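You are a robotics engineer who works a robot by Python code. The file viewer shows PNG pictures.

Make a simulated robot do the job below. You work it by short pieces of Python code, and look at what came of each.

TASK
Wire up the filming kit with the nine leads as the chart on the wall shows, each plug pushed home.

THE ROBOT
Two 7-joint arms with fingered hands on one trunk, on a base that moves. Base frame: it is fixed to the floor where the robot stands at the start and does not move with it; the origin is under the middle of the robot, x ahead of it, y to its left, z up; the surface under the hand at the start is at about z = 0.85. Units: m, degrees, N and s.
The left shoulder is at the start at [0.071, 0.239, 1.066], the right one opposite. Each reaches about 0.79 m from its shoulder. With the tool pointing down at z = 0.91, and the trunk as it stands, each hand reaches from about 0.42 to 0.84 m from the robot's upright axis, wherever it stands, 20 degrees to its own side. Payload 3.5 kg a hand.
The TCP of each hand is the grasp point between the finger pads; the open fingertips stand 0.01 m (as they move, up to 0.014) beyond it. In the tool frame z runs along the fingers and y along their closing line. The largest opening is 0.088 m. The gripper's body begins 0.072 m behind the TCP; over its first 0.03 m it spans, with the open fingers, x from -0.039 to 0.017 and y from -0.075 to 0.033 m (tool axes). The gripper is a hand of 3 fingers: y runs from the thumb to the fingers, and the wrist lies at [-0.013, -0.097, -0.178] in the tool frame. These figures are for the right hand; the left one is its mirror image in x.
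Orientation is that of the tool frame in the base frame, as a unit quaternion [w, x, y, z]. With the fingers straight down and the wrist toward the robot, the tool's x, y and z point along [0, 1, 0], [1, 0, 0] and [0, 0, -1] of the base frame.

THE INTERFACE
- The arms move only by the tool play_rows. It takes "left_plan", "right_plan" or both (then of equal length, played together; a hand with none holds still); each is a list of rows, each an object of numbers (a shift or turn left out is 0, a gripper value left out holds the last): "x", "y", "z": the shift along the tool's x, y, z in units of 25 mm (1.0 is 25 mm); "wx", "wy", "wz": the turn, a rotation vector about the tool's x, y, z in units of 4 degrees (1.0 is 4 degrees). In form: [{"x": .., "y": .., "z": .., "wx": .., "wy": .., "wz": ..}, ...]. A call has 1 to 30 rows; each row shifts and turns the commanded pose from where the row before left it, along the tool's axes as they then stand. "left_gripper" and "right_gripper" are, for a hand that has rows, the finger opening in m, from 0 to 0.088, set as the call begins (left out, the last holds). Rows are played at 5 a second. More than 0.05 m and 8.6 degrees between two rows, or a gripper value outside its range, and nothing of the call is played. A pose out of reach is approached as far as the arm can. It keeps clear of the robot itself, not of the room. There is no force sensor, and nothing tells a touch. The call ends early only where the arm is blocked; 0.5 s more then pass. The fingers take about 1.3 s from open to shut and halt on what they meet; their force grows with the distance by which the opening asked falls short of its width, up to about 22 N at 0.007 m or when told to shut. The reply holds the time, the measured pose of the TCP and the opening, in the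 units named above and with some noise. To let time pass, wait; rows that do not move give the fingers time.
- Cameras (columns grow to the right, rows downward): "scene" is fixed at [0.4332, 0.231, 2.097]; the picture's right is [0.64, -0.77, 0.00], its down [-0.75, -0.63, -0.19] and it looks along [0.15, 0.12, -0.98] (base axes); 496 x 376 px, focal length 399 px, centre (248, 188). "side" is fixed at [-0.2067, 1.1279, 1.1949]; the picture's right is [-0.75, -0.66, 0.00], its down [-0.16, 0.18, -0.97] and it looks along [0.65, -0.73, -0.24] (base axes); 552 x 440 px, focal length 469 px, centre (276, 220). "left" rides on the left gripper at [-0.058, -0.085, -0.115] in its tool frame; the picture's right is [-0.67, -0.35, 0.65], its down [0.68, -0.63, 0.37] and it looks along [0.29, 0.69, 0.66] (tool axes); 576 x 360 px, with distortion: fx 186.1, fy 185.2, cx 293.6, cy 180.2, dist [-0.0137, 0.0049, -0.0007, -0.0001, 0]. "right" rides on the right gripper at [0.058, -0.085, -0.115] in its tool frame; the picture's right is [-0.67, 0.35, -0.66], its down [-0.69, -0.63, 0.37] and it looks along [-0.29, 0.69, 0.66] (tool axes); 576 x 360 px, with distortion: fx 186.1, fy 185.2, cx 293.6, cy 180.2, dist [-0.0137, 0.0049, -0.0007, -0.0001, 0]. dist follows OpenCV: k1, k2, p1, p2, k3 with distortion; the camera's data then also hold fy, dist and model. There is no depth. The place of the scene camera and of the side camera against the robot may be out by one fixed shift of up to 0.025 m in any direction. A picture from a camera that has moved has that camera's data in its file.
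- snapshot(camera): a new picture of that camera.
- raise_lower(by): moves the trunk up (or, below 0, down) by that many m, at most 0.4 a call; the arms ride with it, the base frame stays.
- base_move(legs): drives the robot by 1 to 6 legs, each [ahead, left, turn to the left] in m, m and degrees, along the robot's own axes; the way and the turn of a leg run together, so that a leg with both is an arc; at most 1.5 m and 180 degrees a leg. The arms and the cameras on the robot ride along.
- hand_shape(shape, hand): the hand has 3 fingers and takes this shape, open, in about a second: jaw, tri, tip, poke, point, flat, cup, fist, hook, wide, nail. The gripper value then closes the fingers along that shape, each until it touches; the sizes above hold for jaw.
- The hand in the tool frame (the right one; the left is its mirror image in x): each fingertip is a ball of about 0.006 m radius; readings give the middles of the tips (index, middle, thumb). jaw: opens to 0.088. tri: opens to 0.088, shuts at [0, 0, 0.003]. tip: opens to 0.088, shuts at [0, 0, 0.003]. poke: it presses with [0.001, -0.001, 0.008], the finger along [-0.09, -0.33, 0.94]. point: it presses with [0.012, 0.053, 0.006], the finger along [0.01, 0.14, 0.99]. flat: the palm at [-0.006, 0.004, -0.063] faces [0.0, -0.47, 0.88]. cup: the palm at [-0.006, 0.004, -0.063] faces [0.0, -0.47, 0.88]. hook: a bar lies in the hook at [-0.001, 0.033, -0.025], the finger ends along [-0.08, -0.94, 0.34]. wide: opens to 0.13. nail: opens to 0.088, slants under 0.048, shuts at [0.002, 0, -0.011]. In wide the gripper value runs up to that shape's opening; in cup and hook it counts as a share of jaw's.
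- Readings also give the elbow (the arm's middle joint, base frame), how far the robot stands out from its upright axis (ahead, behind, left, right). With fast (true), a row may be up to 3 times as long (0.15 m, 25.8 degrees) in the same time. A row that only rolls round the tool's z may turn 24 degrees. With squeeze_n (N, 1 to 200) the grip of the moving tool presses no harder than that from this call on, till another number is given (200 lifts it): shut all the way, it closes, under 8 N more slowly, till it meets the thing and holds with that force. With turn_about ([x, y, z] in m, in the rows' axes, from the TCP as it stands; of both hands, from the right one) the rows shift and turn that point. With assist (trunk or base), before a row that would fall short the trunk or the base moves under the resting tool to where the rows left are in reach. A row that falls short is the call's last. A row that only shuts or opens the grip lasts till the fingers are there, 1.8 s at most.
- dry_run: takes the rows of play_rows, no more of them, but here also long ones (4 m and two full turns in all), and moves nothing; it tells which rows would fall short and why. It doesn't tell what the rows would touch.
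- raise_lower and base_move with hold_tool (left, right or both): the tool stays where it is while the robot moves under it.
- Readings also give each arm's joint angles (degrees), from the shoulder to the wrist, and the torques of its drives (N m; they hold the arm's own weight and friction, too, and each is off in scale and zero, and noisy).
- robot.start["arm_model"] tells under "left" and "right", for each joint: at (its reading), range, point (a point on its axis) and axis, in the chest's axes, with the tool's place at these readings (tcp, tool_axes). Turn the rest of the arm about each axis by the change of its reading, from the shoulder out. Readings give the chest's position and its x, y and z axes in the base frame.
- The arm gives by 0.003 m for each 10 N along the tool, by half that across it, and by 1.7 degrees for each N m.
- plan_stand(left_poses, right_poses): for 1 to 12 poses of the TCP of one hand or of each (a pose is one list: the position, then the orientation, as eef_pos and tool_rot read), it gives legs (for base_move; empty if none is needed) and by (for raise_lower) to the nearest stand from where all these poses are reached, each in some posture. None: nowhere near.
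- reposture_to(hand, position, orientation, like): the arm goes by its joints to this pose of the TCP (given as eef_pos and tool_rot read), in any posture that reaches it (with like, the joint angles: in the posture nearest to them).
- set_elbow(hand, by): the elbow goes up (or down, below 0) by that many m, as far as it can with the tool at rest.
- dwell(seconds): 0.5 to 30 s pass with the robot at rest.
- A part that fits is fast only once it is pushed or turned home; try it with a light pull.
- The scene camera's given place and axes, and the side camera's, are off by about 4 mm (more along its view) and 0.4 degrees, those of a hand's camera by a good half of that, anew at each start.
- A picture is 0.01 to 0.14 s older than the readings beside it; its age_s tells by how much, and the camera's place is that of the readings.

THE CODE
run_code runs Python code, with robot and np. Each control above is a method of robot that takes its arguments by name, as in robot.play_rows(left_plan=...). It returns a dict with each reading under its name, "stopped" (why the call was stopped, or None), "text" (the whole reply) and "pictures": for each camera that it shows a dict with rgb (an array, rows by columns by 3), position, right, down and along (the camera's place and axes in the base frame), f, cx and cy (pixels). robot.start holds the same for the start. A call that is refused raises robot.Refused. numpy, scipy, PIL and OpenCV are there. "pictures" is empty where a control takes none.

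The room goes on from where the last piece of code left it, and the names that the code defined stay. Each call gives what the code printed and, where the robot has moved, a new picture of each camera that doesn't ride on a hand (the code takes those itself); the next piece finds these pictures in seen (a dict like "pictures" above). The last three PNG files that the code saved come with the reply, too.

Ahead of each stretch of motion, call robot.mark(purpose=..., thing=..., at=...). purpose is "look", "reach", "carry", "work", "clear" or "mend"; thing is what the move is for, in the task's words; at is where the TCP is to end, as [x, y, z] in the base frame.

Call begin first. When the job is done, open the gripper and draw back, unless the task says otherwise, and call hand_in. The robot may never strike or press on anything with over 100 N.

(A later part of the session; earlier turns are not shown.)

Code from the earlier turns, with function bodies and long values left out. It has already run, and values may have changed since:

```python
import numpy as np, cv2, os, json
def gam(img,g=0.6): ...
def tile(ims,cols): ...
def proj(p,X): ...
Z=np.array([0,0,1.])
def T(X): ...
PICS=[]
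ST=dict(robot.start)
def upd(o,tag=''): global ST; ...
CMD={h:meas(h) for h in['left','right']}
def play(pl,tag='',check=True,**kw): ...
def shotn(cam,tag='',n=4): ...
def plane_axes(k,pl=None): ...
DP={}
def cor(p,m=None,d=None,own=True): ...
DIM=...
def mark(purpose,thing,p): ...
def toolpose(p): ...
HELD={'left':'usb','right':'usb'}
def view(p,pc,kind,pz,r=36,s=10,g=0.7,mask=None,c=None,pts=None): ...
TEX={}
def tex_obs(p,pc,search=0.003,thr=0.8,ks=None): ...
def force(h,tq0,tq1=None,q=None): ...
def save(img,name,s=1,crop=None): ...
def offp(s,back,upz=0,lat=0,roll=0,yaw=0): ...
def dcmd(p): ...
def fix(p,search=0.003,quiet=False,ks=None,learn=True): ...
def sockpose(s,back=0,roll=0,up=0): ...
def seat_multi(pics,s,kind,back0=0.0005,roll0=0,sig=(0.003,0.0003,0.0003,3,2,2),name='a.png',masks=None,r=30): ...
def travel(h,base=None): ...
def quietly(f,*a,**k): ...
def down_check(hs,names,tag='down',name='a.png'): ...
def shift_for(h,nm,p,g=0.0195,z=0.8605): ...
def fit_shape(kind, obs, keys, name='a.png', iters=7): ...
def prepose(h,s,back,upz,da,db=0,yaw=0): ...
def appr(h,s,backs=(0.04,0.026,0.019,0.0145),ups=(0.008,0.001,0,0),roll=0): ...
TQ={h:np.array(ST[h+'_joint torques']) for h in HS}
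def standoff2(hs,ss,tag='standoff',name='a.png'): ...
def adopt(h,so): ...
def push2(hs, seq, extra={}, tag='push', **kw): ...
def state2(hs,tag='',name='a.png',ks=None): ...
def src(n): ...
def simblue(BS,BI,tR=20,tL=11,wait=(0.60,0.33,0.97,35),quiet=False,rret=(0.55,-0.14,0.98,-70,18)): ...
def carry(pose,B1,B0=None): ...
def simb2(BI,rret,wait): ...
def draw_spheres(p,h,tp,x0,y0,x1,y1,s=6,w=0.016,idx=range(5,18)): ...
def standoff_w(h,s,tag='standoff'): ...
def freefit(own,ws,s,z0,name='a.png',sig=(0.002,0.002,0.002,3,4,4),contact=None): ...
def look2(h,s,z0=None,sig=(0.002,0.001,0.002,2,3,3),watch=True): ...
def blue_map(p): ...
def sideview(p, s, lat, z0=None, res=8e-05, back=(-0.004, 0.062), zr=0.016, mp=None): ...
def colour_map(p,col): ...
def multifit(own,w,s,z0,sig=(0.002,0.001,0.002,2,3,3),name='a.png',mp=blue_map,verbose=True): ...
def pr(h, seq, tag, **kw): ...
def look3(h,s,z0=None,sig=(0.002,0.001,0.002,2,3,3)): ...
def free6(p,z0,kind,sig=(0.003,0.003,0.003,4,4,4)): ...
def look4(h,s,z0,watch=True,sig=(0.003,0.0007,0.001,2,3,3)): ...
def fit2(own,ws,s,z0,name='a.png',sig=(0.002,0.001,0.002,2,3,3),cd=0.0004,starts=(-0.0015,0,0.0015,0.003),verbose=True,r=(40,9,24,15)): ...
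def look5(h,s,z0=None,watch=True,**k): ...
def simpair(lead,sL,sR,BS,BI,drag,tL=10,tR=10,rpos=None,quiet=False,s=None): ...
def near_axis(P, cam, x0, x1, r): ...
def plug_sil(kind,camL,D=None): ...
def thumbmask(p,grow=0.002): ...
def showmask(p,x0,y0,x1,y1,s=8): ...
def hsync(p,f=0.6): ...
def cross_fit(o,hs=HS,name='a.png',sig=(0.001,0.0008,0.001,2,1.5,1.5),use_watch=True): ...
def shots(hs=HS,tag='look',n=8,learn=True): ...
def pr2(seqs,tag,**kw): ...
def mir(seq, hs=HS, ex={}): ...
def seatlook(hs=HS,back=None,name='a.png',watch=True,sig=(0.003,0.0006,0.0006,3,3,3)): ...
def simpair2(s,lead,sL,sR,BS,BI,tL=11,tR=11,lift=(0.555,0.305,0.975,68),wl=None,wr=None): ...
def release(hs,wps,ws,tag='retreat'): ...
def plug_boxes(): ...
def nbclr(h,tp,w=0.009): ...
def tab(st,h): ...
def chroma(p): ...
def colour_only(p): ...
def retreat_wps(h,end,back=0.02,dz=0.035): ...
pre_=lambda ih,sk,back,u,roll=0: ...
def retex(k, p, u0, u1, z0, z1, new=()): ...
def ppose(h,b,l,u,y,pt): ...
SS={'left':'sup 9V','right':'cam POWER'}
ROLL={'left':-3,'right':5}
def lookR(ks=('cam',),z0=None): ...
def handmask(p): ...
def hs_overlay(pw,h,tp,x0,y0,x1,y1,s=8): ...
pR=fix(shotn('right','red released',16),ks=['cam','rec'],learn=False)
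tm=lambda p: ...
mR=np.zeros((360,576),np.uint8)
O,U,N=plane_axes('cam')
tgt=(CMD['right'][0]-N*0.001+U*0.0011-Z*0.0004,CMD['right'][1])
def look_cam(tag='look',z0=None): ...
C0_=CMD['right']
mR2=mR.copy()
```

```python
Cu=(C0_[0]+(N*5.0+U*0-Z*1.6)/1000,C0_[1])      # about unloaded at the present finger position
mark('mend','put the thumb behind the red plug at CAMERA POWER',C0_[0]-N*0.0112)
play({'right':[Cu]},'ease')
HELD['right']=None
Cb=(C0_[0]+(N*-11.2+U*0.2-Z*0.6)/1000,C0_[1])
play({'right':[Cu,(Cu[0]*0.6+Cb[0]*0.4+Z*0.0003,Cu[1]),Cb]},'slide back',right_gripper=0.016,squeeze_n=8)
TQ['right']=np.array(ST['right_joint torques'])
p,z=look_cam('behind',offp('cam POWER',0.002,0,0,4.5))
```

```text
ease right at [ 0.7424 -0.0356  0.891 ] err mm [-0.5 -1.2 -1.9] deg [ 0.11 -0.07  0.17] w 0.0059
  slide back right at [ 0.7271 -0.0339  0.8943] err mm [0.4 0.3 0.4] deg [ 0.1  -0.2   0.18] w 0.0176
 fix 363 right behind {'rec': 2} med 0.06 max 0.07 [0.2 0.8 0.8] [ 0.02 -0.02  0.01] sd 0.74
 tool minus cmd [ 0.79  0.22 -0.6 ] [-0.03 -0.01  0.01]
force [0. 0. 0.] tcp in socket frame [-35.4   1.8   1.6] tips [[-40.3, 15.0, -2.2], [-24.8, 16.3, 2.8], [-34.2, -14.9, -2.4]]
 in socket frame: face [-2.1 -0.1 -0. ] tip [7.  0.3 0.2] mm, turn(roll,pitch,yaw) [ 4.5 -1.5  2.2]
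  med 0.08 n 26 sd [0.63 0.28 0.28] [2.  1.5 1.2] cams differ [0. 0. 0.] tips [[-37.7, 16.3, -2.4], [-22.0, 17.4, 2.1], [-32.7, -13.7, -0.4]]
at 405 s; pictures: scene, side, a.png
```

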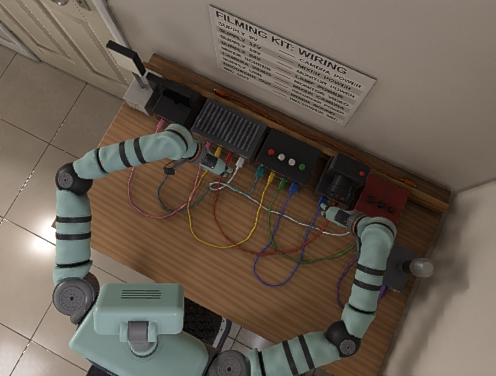

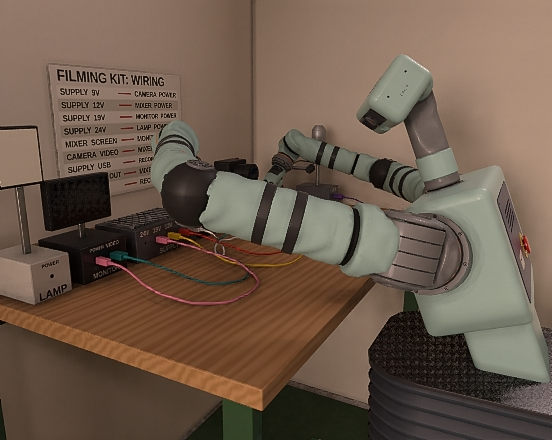

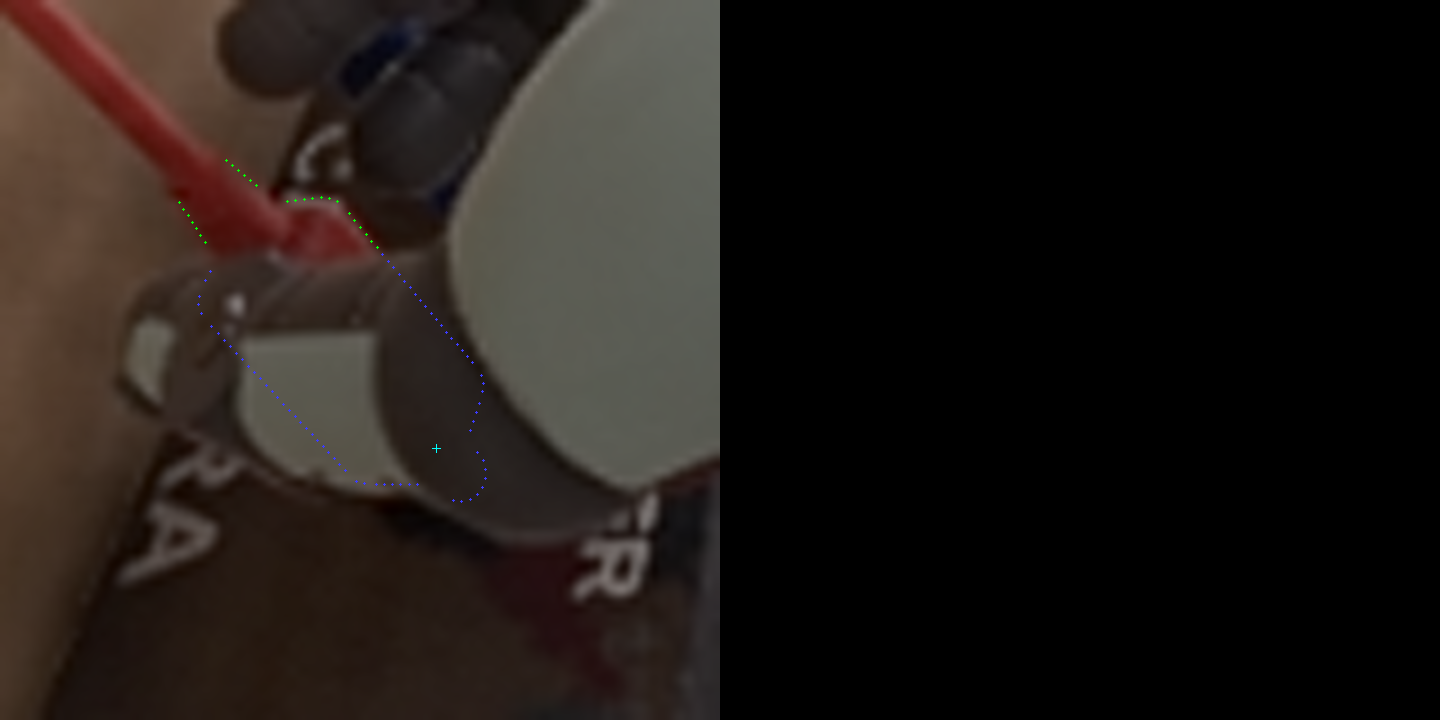

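```python
for n in ['look_cam','relsock','plane_axes','force','mv','play','grip','release','retreat_wps','seat_multi','fix','shotn']:
    try:
        print('#',n); src(n)
    except Exception as e:
        print(n,e)
print(T(CMD['right'][0]), T(ST['right']['p']) if 'p' in ST.get('right',{}) else ST.keys())
```

```text
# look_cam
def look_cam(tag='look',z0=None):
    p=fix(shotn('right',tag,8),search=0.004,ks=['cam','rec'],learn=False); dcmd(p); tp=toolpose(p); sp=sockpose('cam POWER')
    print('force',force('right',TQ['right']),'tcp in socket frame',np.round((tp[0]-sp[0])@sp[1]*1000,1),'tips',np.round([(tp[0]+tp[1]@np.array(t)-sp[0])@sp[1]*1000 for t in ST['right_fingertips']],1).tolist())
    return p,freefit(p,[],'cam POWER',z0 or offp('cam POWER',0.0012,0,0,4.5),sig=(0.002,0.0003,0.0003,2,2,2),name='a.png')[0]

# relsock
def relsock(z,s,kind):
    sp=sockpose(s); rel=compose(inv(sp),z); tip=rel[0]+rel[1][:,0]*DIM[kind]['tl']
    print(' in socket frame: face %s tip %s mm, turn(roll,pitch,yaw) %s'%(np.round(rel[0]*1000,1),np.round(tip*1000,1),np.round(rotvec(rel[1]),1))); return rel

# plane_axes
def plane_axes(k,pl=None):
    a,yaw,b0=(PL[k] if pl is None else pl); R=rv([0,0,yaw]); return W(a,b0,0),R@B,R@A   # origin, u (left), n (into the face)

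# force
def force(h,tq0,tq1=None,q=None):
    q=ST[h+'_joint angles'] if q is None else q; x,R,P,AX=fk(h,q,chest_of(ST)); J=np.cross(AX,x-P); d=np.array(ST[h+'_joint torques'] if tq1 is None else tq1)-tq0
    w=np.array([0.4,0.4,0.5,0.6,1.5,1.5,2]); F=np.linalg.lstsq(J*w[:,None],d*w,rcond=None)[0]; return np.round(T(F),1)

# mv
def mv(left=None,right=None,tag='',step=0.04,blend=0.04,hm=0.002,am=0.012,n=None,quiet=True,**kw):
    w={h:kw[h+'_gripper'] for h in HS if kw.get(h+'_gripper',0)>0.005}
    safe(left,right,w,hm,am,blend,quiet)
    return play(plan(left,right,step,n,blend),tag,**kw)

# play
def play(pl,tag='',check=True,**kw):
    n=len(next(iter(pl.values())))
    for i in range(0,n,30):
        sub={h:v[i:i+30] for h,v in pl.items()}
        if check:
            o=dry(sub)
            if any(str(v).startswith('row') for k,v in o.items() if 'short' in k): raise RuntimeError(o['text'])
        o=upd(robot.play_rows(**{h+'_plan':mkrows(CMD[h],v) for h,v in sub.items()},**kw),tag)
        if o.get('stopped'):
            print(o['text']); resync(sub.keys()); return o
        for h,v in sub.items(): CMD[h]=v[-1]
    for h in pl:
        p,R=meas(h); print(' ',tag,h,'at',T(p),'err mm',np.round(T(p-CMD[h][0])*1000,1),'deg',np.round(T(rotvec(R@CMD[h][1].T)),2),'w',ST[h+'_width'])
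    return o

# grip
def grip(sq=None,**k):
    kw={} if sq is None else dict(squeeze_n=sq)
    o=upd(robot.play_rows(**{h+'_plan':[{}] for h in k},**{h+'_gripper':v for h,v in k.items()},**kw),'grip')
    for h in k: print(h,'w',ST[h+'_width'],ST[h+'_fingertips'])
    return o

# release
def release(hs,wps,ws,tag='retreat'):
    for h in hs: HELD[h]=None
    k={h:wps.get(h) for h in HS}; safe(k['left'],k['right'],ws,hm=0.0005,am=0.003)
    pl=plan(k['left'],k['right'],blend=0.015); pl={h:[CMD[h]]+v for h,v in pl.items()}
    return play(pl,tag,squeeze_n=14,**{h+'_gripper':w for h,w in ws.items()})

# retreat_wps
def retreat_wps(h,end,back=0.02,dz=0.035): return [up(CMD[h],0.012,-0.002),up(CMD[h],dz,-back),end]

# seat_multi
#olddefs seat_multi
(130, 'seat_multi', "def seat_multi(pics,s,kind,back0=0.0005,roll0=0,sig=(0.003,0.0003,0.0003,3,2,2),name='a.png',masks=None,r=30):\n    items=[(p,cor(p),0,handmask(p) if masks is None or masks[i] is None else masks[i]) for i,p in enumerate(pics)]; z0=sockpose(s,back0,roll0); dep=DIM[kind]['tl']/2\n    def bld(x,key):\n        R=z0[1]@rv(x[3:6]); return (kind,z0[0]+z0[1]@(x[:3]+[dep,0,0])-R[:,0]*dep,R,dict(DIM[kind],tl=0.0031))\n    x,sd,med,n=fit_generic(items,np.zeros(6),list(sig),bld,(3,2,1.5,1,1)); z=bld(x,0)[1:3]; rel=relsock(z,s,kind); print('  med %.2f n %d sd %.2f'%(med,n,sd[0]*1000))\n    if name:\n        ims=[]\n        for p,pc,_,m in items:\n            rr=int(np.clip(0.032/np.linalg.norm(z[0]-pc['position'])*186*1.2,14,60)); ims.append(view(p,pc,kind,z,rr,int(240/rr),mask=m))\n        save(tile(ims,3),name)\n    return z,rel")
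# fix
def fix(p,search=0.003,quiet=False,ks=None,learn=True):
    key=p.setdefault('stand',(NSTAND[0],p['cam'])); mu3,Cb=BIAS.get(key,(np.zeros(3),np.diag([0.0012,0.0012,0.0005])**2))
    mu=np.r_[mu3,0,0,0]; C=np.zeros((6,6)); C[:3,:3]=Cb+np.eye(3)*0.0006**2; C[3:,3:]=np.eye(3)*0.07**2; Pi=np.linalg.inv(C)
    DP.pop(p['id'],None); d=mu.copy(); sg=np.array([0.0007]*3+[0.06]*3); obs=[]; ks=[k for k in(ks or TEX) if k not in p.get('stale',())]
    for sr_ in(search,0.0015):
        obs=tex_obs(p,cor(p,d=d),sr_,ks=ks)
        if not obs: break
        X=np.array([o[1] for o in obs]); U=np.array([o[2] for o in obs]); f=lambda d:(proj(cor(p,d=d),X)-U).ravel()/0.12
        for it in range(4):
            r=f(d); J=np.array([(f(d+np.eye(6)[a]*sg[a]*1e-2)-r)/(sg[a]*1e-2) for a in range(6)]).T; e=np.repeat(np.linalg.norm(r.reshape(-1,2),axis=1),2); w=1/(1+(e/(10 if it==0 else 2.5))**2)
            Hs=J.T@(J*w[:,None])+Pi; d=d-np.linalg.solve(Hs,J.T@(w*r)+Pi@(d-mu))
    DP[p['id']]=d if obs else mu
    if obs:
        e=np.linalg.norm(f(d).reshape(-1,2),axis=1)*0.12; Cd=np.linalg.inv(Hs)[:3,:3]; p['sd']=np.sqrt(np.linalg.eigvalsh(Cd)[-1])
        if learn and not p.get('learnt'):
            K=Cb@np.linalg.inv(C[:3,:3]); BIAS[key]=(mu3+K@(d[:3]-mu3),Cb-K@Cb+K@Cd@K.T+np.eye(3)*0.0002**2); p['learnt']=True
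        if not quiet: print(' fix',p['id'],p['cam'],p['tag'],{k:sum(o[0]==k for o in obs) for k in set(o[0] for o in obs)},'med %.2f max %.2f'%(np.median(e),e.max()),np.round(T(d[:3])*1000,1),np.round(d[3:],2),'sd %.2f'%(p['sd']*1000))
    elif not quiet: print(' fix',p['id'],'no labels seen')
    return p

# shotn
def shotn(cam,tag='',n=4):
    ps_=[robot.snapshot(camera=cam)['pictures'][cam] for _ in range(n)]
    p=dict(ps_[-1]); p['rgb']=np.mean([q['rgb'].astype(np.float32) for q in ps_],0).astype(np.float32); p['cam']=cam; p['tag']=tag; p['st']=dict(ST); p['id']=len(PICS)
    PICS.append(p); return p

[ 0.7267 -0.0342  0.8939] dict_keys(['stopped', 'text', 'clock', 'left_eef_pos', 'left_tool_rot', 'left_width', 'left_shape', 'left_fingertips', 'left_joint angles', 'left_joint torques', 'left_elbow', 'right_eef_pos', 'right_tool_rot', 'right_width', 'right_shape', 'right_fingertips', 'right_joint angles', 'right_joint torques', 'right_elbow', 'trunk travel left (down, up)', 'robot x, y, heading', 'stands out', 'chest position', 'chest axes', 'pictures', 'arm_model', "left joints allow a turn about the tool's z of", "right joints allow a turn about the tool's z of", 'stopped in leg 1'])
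at 405 s; pictures: none, as the robot has not moved
```

```python
p,z=look_cam('pre')
save(gam(p['rgb']) if callable(gam) else p['rgb'],'b.png')
for n in ['offp','sockpose','freefit','ppose','toolfor','up']:
    print('#',n); src(n)
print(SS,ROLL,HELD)
```

```text
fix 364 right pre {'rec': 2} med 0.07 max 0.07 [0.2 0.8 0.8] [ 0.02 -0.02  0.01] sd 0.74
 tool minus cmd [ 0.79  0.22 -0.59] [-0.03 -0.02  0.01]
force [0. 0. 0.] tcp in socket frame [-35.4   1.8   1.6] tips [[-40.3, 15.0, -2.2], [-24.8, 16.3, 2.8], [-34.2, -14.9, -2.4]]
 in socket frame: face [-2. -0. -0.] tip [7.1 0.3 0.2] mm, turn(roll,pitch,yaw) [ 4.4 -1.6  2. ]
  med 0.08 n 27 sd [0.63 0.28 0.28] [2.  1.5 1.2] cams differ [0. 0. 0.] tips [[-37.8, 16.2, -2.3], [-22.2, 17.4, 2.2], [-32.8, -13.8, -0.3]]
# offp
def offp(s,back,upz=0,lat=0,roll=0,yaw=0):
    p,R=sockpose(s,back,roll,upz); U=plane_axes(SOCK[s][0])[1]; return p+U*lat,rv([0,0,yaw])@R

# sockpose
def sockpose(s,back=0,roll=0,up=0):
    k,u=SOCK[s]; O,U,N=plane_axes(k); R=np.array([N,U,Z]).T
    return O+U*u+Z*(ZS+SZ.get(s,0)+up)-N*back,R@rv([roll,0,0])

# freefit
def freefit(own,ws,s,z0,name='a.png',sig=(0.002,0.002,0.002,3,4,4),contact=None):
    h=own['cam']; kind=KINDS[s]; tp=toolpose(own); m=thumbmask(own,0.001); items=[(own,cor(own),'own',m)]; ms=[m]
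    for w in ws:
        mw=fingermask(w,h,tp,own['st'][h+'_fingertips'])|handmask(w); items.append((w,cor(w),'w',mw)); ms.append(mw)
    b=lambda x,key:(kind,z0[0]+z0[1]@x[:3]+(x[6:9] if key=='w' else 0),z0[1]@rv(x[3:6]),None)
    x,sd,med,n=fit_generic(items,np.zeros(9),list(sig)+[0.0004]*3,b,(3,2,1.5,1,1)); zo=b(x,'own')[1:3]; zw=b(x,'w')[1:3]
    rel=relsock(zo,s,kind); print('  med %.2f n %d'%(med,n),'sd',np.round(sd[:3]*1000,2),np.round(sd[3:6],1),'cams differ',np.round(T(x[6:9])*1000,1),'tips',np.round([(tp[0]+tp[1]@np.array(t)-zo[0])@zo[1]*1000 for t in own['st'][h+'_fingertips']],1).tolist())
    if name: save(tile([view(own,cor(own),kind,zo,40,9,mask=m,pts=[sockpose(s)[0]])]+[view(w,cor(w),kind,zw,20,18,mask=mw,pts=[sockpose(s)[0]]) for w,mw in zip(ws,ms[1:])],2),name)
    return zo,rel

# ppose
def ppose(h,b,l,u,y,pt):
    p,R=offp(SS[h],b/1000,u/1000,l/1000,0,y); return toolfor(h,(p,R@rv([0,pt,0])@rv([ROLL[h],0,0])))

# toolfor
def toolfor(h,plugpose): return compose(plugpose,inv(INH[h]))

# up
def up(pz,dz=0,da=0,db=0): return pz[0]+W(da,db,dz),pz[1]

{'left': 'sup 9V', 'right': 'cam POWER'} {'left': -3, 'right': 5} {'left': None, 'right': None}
at 405 s; pictures: a.png, b.png
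```

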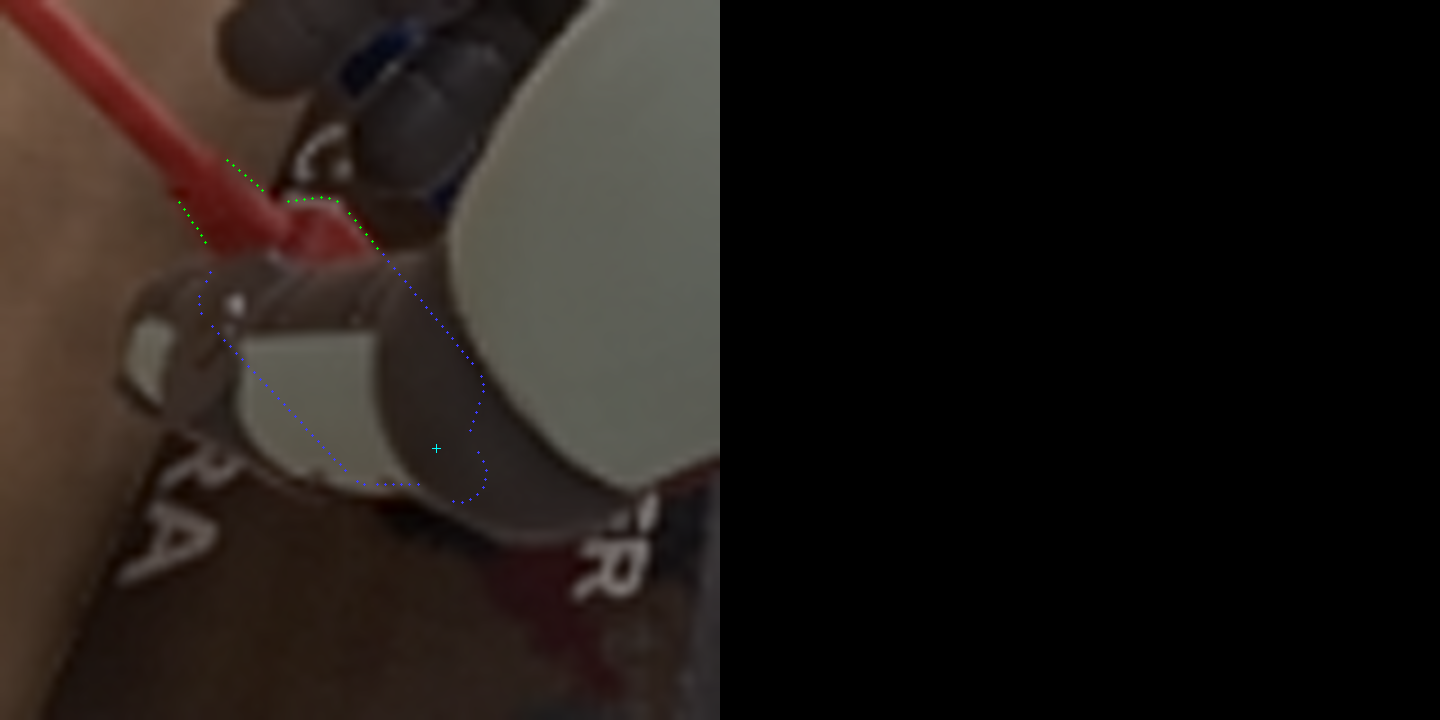

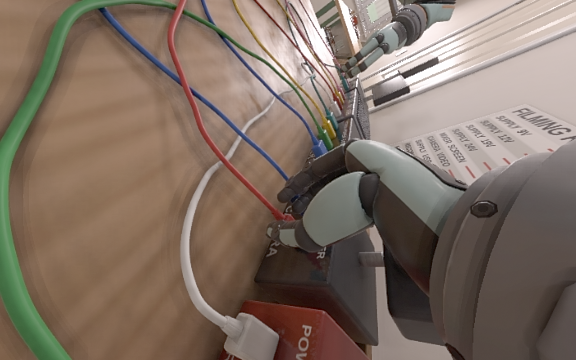

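```python
O,U,N=plane_axes('cam')
C0=CMD['right']
C1=(C0[0]-N*0.0025-U*0.0012,C0[1])
mark('work','red plug, CAMERA POWER',C1[0]+N*0.008)
play({'right':[C1]},'shift')
TQ['right']=np.array(ST['right_joint torques'])
o=upd(robot.play_rows(right_plan=[{},{},{},{}],right_gripper=0.0,squeeze_n=10),'close'); print(ST['right_width'],ST['right_fingertips'])
p,z=look_cam('closed')
save(gam(p['rgb']),'b.png')
```

```text
shift right at [ 0.7253 -0.034   0.8931] err mm [ 1.1  1.4 -0.8] deg [ 0.11 -0.07  0.17] w 0.0173
0.0 [[0.0046, 0.0039, 0.0035], [-0.0103, 0.0083, 0.0038], [0.0005, -0.0089, 0.0028]]
 fix 365 right closed {'cam': 6, 'rec': 2} med 0.04 max 0.20 [ 1.1  0.4 -0.7] [ 0.   -0.01 -0.  ] sd 0.25
 tool minus cmd [ 0.22  0.08 -0.87] [ 0.06 -0.1   0.15]
force [-0.  -1.3 -0. ] tcp in socket frame [-38.4   0.4   1.4] tips [[-42.0, 4.7, -2.9], [-27.5, 8.8, 0.9], [-38.2, -8.2, -2.2]]
Traceback (most recent call last):
  File "code340", line 8, in look_cam
    return p,freefit(p,[],'cam POWER',z0 or offp('cam POWER',0.0012,0,0,4.5),sig=(0.002,0.0003,0.0003,2,2,2),name='a.png')[0]
             ~~~~~~~^^^^^^^^^^^^^^^^^^^^^^^^^^^^^^^^^^^^^^^^^^^^^^^^^^^^^^^^^^^^^^^^^^^^^^^^^^^^^^^^^^^^^^^^^^^^^^^^^^^^^^
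  File "code190", line 7, in freefit
    x,sd,med,n=fit_generic(items,np.zeros(9),list(sig)+[0.0004]*3,b,(3,2,1.5,1,1)); zo=b(x,'own')[1:3]; zw=b(x,'w')[1:3]
               ~~~~~~~~~~~^^^^^^^^^^^^^^^^^^^^^^^^^^^^^^^^^^^^^^^^^^^^^^^^^^^^^^^^
  File "code18", line 89, in fit_generic
    r=res(x); J=np.array([(res(x+np.eye(len(x))[a]*sig[a]*1e-3)-r)/(sig[a]*1e-3) for a in range(len(x))]).T
  File "code18", line 87, in res
    return np.concatenate(r)
           ~~~~~~~~~~~~~~^^^
ValueError: need at least one array to concatenate
at 407 s; pictures: scene, side
```

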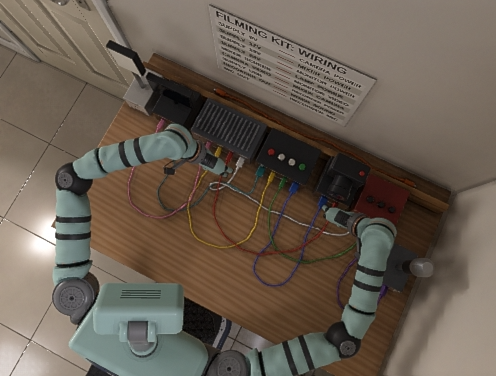

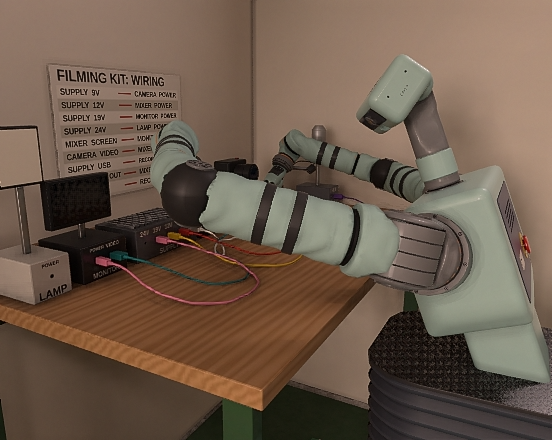

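```python
p=PICS[-1]
z0=offp('cam POWER',0.0012,0,0,4.5)
save(view(p,cor(p),'dc',z0,50,8),'a.png'); print(DIM['dc'])
pl=shotn('left','x',8); print(proj(cor(pl),z0[0][None]))
save(gam(pl['rgb']),'b.png')
```

```text
{'L': np.float64(0.029671450131736585), 'Wd': np.float64(0.012785283896558775), 'H': np.float64(0.012560968290479133), 'tl': np.float64(0.009112375208851262), 'tr': np.float64(0.002738032637385987), 'sr': np.float64(0.003253745056061705), 'rr': np.float64(0.002397536822859054), 'srk': np.float64(0.13404506347728495), 'tround': 0.003}
[[251.7458 127.1791]]
at 407 s; pictures: a.png, b.png
```

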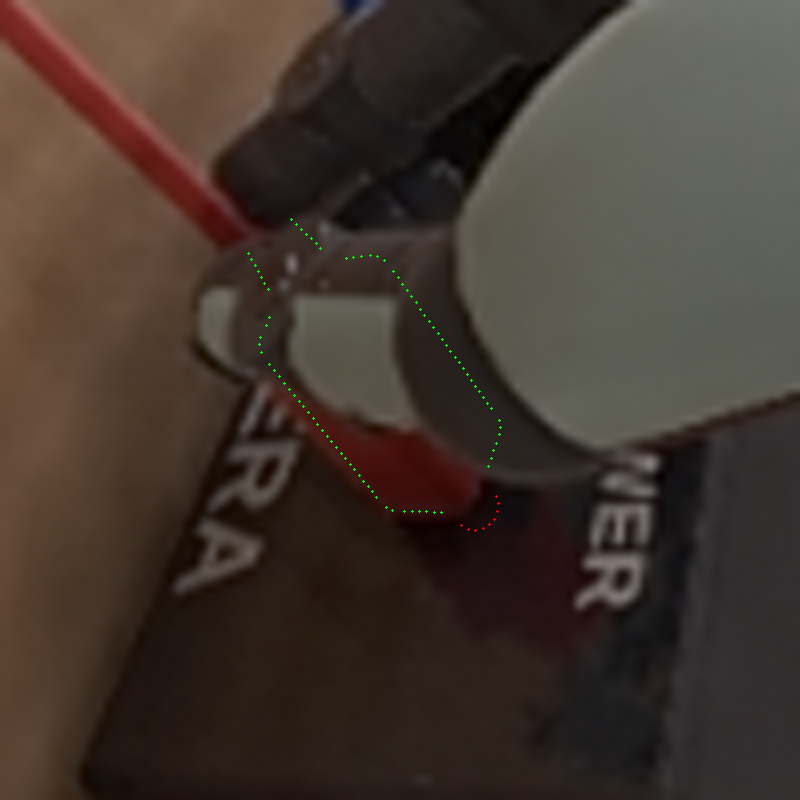

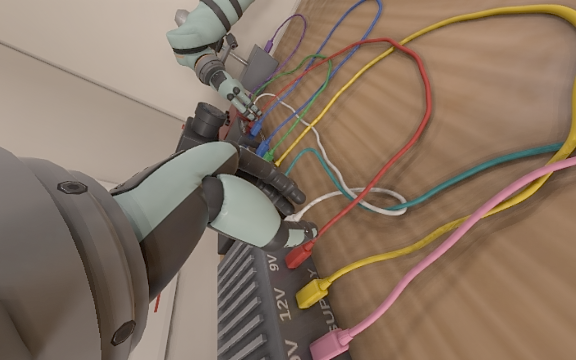

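```python
C1=CMD['right']
def cp(f,dz=0,dl=0): return (C1[0]+N*f/1000+Z*dz/1000+U*dl/1000,C1[1])
play({'right':[cp(3,-0.7),cp(6,-1.6),cp(8,-2.3),cp(9.5,-2.8)]},'press',squeeze_n=17,right_gripper=0.0)
def look_cam2(tag):
    p=fix(shotn('right',tag,8),search=0.004,ks=['cam','rec'],learn=False); dcmd(p); tp=toolpose(p); sp=sockpose('cam POWER')
    print('force',force('right',TQ['right']),'tcp in socket frame',np.round((tp[0]-sp[0])@sp[1]*1000,1),'tips',np.round([(tp[0]+tp[1]@np.array(t)-sp[0])@sp[1]*1000 for t in ST['right_fingertips']],1).tolist())
    return p
p2=look_cam2('pressed')
z0=offp('cam POWER',0.0012,0,0,4.5)
save(tile([view(p,cor(p),'dc',z0,50,7),view(p2,cor(p2),'dc',z0,50,7)],2),'a.png')
```

```text
press right at [ 0.7274 -0.036   0.8917] err mm [-6.3 -0.6  0.6] deg [0.01 0.17 0.28] w 0.0
 fix 367 right pressed {'cam': 4, 'rec': 2} med 0.01 max 0.07 [-0.7 -0.3 -0. ] [0.01 0.01 0.01] sd 0.27
 tool minus cmd [-5.67 -0.12  1.03] [0.04 0.07 0.21]
force [13.6 -1.  -3.7] tcp in socket frame [-34.8   0.2   0.5] tips [[-41.3, 4.1, -5.5], [-25.7, 8.7, -0.3], [-36.9, -6.2, -2.7]]
at 409 s; pictures: scene, side, a.png
```

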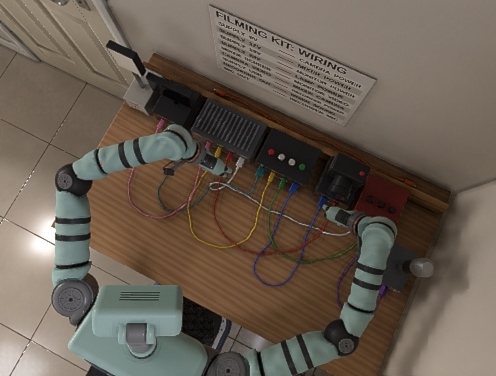

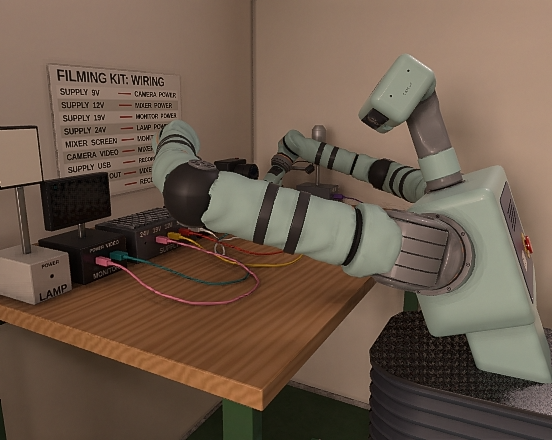

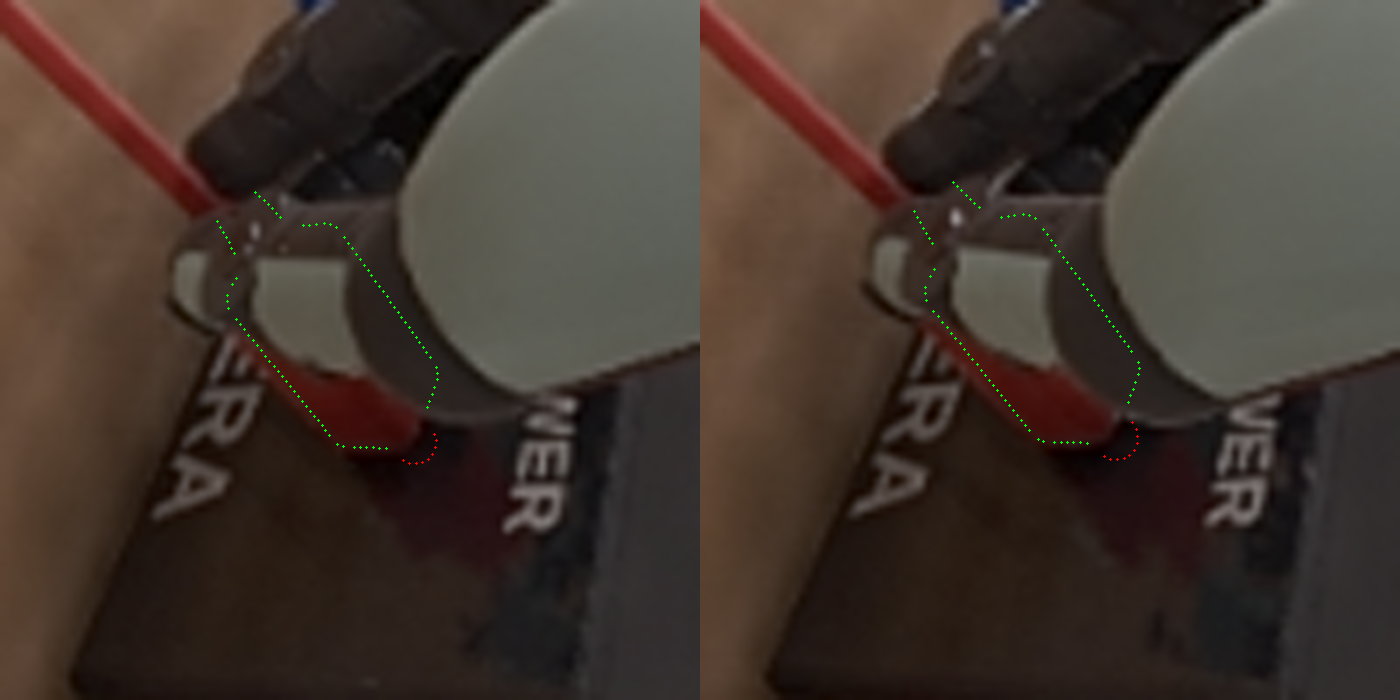

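```python
import cv2
def sideview(p,s,lat,sc=20,x0=-0.016,x1=0.006,zr=0.012,g=0.5):
    sp=sockpose(s); xs=np.arange(x0,x1,0.001/sc); zs=np.arange(zr,-zr,-0.001/sc); XX,ZZ=np.meshgrid(xs,zs)
    P=sp[0]+XX[...,None]*sp[1][:,0]+lat*sp[1][:,1]+ZZ[...,None]*sp[1][:,2]
    uv=proj(cor(p),P.reshape(-1,3)).reshape(P.shape[:2]+(2,)).astype(np.float32)
    im=cv2.remap(p['rgb'].astype(np.float32),uv[...,0],uv[...,1],cv2.INTER_CUBIC); return im,xs,zs
ims=[]
for q in (p,p2):
    im,xs,zs=sideview(q,'cam POWER',-0.0064)
    prof=(im[...,0]-im[...,1])[(zs<-0.001)&(zs>-0.004)].mean(0)
    print(np.round(prof[::10],0)); 
    im=(255*(np.clip(im,0,255)/120)**0.6).clip(0,255).astype(np.uint8); im[:,np.argmin(abs(xs))]=(0,255,0); ims.append(im)
print(np.round(xs[::10]*1000,1))
save(np.hstack(ims),'a.png')
```

```text
[36. 36. 36. 36. 36. 36. 36. 35. 35. 34. 33. 33. 32. 31. 31. 30. 30. 29. 29. 28. 28. 26. 25. 23. 21. 18. 15. 12.  9.  7.  5.  5.  5.  4.  4.  5.  5.  5.  5.
  6.  6.  6.  7.  7.]
[36. 37. 37. 36. 36. 35. 35. 35. 34. 34. 33. 33. 33. 32. 32. 32. 31. 30. 30. 29. 28. 27. 25. 22. 20. 17. 13. 10.  7.  5.  4.  3.  3.  3.  3.  4.  4.  5.  5.
  5.  6.  6.  7.  7.]
[-16.  -15.5 -15.  -14.5 -14.  -13.5 -13.  -12.5 -12.  -11.5 -11.  -10.5 -10.   -9.5  -9.   -8.5  -8.   -7.5  -7.   -6.5  -6.   -5.5  -5.   -4.5  -4.   -3.5
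  -3.   -2.5  -2.   -1.5  -1.   -0.5   0.    0.5   1.    1.5   2.    2.5   3.    3.5   4.    4.5   5.    5.5]
at 409 s; pictures: a.png
```

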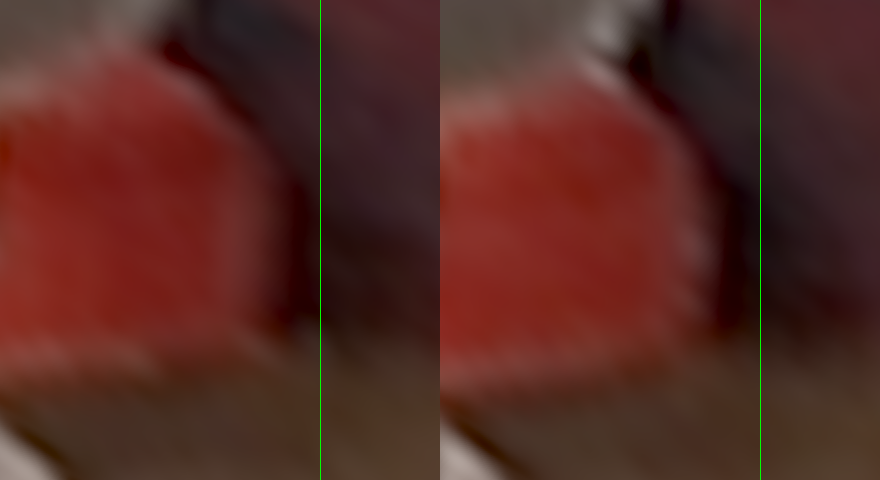

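```python
for q in PICS[150:]:
    if q['cam']=='right' and q['id'] in DP:
        tp=toolpose(q)
        for s in ['mix POWER','mon POWER','sup 19V','sup 12V','cam POWER','sup 9V']:
            sp=sockpose(s); r=(tp[0]-sp[0])@sp[1]*1000
            if abs(r[1])<15 and r[0]>-45 and abs(r[2])<15: print(q['id'],q['tag'],s,np.round(r,1),round(q['st']['clock'],1),q['st']['right_width'])
```

```text
254 look mix POWER [-34.9  -2.2   2.4] 294.1 0.0076
256 look mix POWER [-27.5   0.4   3.5] 295.6 0.0076
258 look mix POWER [-20.2  -0.8   2.2] 296.9 0.0056
260 look mix POWER [-18.   -0.5   3.1] 297.6 0.0056
262 look mix POWER [-21.    0.6   3.8] 299.5 0.0063
279 look sup 19V [-35.2  -1.6   3.9] 318.4 0.0064
281 look sup 19V [-28.1  -1.6   4.5] 319.9 0.0065
283 look sup 19V [-20.8  -2.    2.7] 321.2 0.0067
285 look sup 19V [-18.9  -1.9   3.7] 322.1 0.0073
287 look sup 19V [-21.8  -1.2   3.7] 323.9 0.0075
342 look cam POWER [-34.9  -2.6   1.8] 386.0 0.0056
344 look cam POWER [-28.   -1.4   3.9] 387.4 0.0071
345 look cam POWER [-26.9  -1.7   1.8] 388.3 0.0065
347 look cam POWER [-22.6  -2.5   1.6] 389.6 0.0066
348 look cam POWER [-21.6  -2.2   1.3] 389.6 0.0066
350 look cam POWER [-18.5  -2.1   1.4] 390.4 0.0066
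351 look cam POWER [-17.6  -2.6   1.4] 391.1 0.0066
354 look cam POWER [-21.8  -1.6   1. ] 392.8 0.0078
356 look cam POWER [-16.3  -1.5   1. ] 394.1 0.0069
360 around cam POWER [-23.7  -0.9   2.4] 399.0 0.0157
361 closed cam POWER [-25.1   0.1   2.1] 400.9 0.0063
362 look cam POWER [-19.1   0.    1. ] 402.2 0.0066
363 behind cam POWER [-35.4   1.8   1.6] 404.6 0.0176
364 pre cam POWER [-35.4   1.8   1.6] 404.6 0.0176
365 closed cam POWER [-38.4   0.4   1.4] 407.5 0.0
367 pressed cam POWER [-34.8   0.2   0.5] 408.6 0.0
at 409 s; pictures: none, as the robot has not moved
```

```python
ims=[]
for i,s in [(260,'mix POWER'),(262,'mix POWER'),(285,'sup 19V'),(287,'sup 19V'),(351,'cam POWER'),(354,'cam POWER'),(356,'cam POWER'),(362,'cam POWER'),(365,'cam POWER'),(367,'cam POWER')]:
    q=PICS[i]; im,xs,zs=sideview(q,s,-0.0064,sc=12,x0=-0.014,x1=0.008,zr=0.014)
    im=(255*(np.clip(im,0,255)/160)**0.6).clip(0,255).astype(np.uint8); im[:,np.argmin(abs(xs))]=(0,255,0); im[np.argmin(abs(zs+0.0063)),::4]=(0,255,0); im[np.argmin(abs(zs-0.0063)),::4]=(0,255,0); ims.append(im)
save(tile(ims,5),'a.png')
```

```text
at 409 s; pictures: a.png
```

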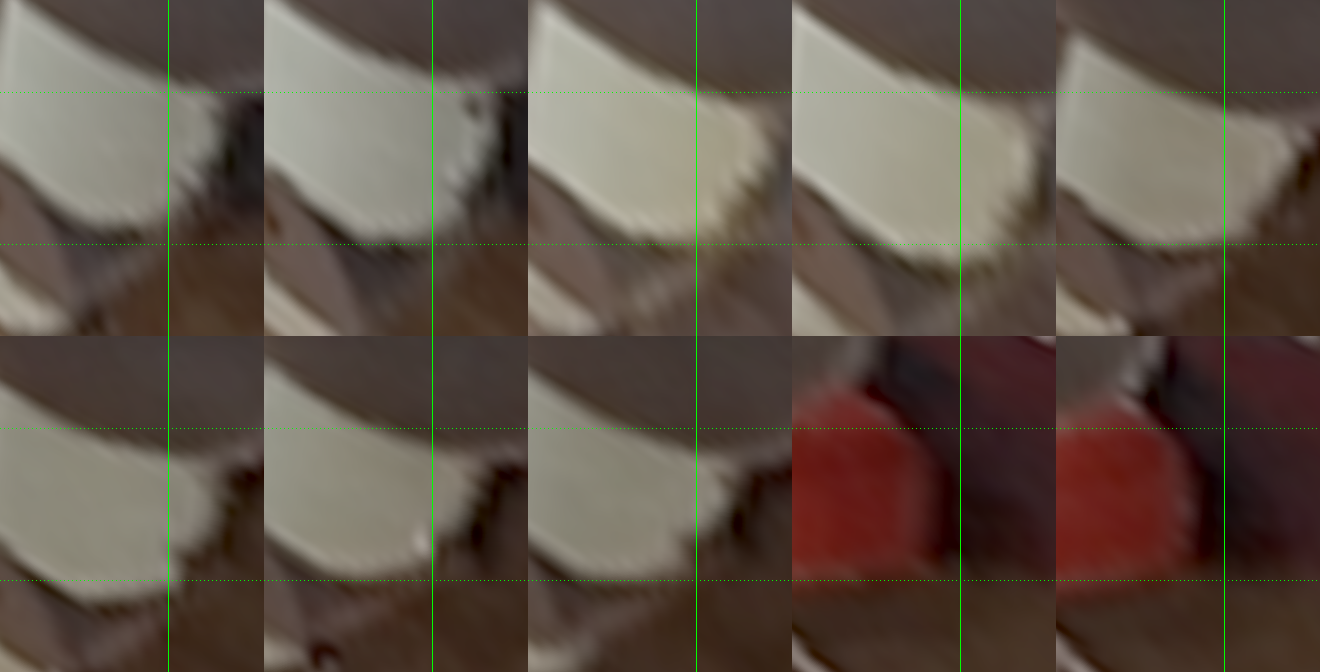

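```python
play({'right':[cp(11,-3.1),cp(12.5,-3.4)]},'press')
p3=look_cam2('pressed2')
ims=[]
for q in (p,p2,p3):
    im,xs,zs=sideview(q,'cam POWER',-0.0064)
    prof=(im[...,0]-im[...,1])[(zs<-0.001)&(zs>-0.004)].mean(0)
    print(np.round(prof[::10],0)[18:34]); 
    im=(255*(np.clip(im,0,255)/120)**0.6).clip(0,255).astype(np.uint8); im[:,np.argmin(abs(xs))]=(0,255,0); ims.append(im)
save(np.hstack(ims),'a.png')
save(tile([view(q,cor(q),'dc',z0,60,6) for q in (p2,p3)],2),'b.png')
```

```text
press right at [ 0.7308 -0.0352  0.8924] err mm [-5.9  0.2  1.9] deg [0.01 0.17 0.28] w 0.0
 fix 368 right pressed2 {'cam': 4, 'rec': 2} med 0.06 max 0.10 [-1.9  0.   0.4] [-0.05  0.03  0.05] sd 0.27
 tool minus cmd [-4.94  0.15  1.74] [0.08 0.2  0.23]
force [14.4 -1.3 -3.2] tcp in socket frame [-31.1   0.5   0.6] tips [[-36.0, 3.8, -3.5], [-20.7, 9.0, -0.9], [-36.4, -7.0, -3.4]]
[29. 28. 28. 26. 25. 23. 21. 18. 15. 12.  9.  7.  5.  5.  5.  4.]
[30. 29. 28. 27. 25. 22. 20. 17. 13. 10.  7.  5.  4.  3.  3.  3.]
[27. 27. 26. 25. 24. 22. 19. 16. 13.  9.  6.  4.  3.  3.  3.  3.]
at 409 s; pictures: scene, side, a.png, b.png
```

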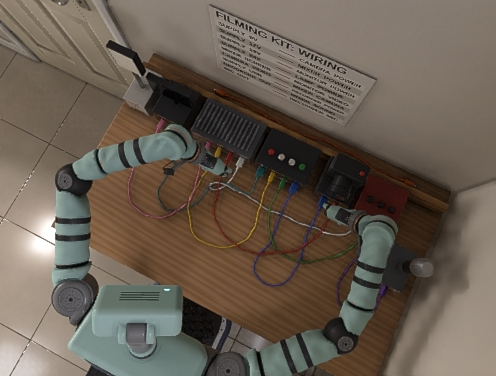

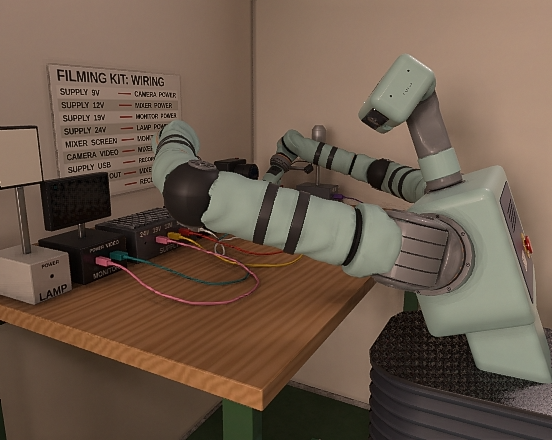

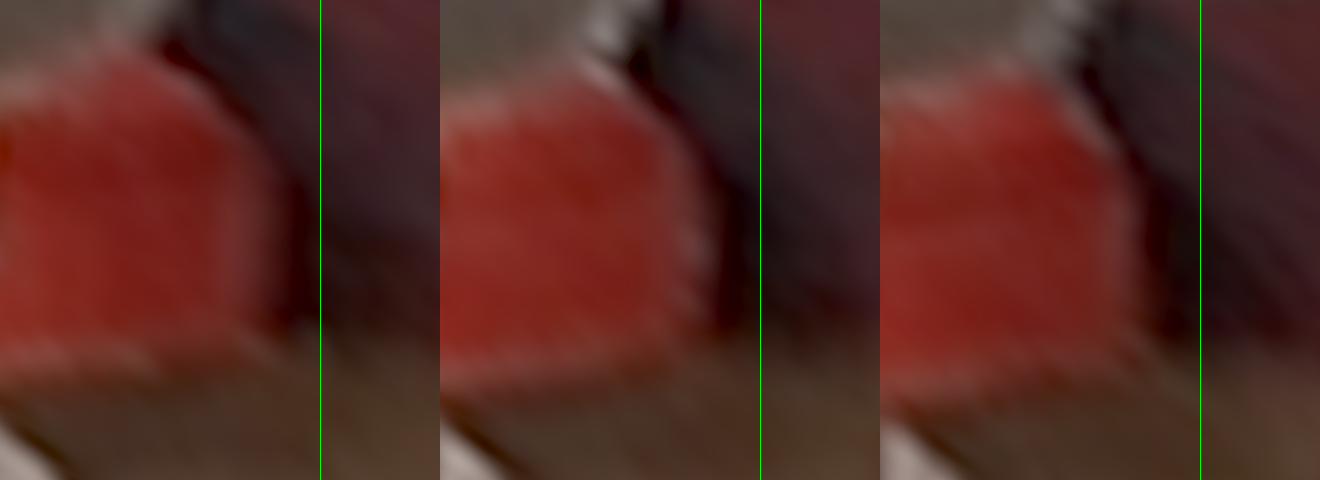

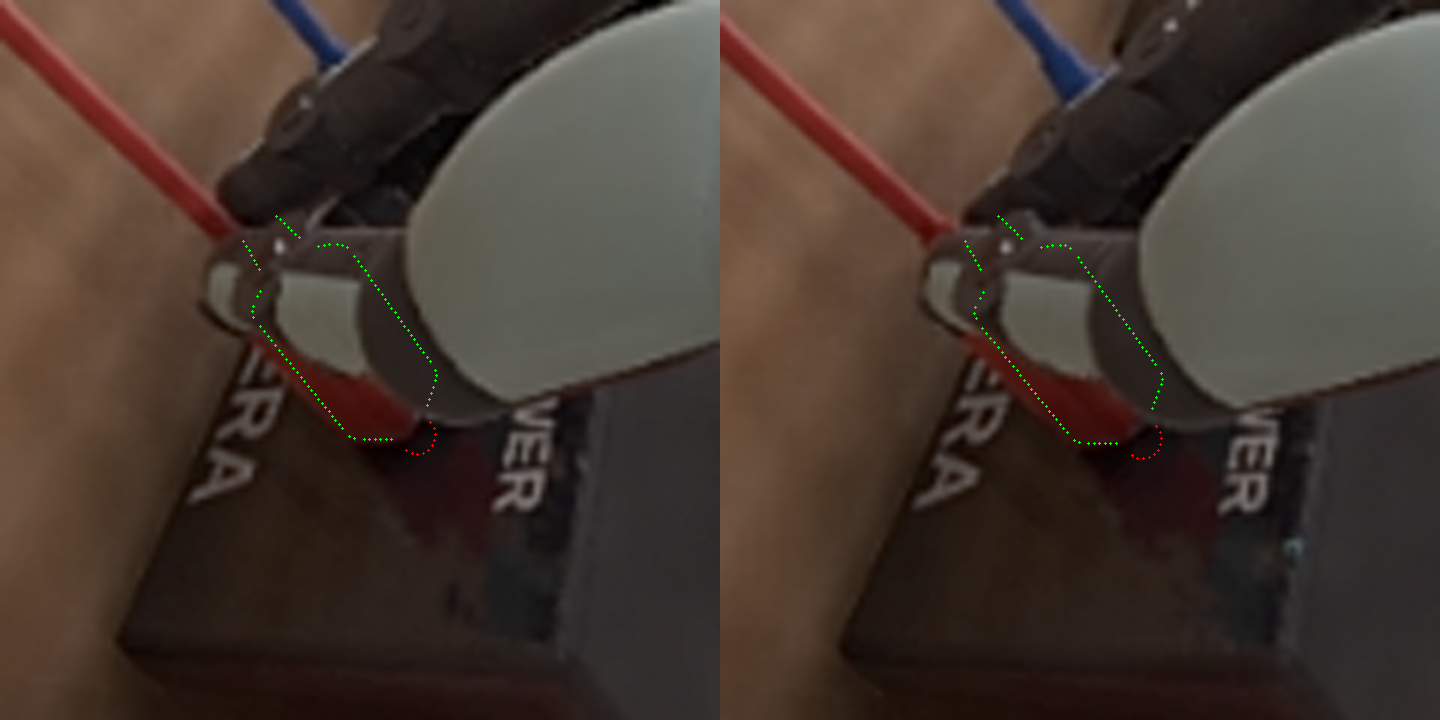

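```python
play({'right':[cp(12.5,-1.0,0.5),cp(12.5,-0.5,2.0),cp(12.8,-1.5,0.5)]},'wiggle')
p4=look_cam2('wiggled')
ims=[]
for q in (p,p3,p4):
    im,xs,zs=sideview(q,'cam POWER',-0.0064)
    prof=(im[...,0]-im[...,1])[(zs<-0.001)&(zs>-0.004)].mean(0)
    print(np.round(prof[::10],0)[18:34]); 
    im=(255*(np.clip(im,0,255)/120)**0.6).clip(0,255).astype(np.uint8); im[:,np.argmin(abs(xs))]=(0,255,0); ims.append(im)
save(np.hstack(ims),'a.png')
save(tile([view(q,cor(q),'dc',z0,60,6) for q in (p3,p4)],2),'b.png')
```

```text
wiggle right at [ 0.7323 -0.0357  0.8928] err mm [-4.7 -0.8  0.4] deg [-0.08  0.18  0.15] w 0.0
 fix 369 right wiggled {'cam': 4, 'rec': 2} med 0.03 max 0.06 [-0.7 -0.1 -0.2] [-0.02  0.01  0.01] sd 0.27
 tool minus cmd [-4.67 -0.08  0.67] [0.04 0.3  0.23]
force [14.8 -0.7 -1.2] tcp in socket frame [-30.5   0.8   1.4] tips [[-34.9, 4.8, -3.5], [-20.1, 9.3, -0.1], [-37.1, -6.6, -2.6]]
[29. 28. 28. 26. 25. 23. 21. 18. 15. 12.  9.  7.  5.  5.  5.  4.]
[27. 27. 26. 25. 24. 22. 19. 16. 13.  9.  6.  4.  3.  3.  3.  3.]
[29. 29. 28. 26. 25. 23. 19. 16. 12.  8.  6.  4.  2.  2.  2.  2.]
at 410 s; pictures: scene, side, a.png, b.png
```

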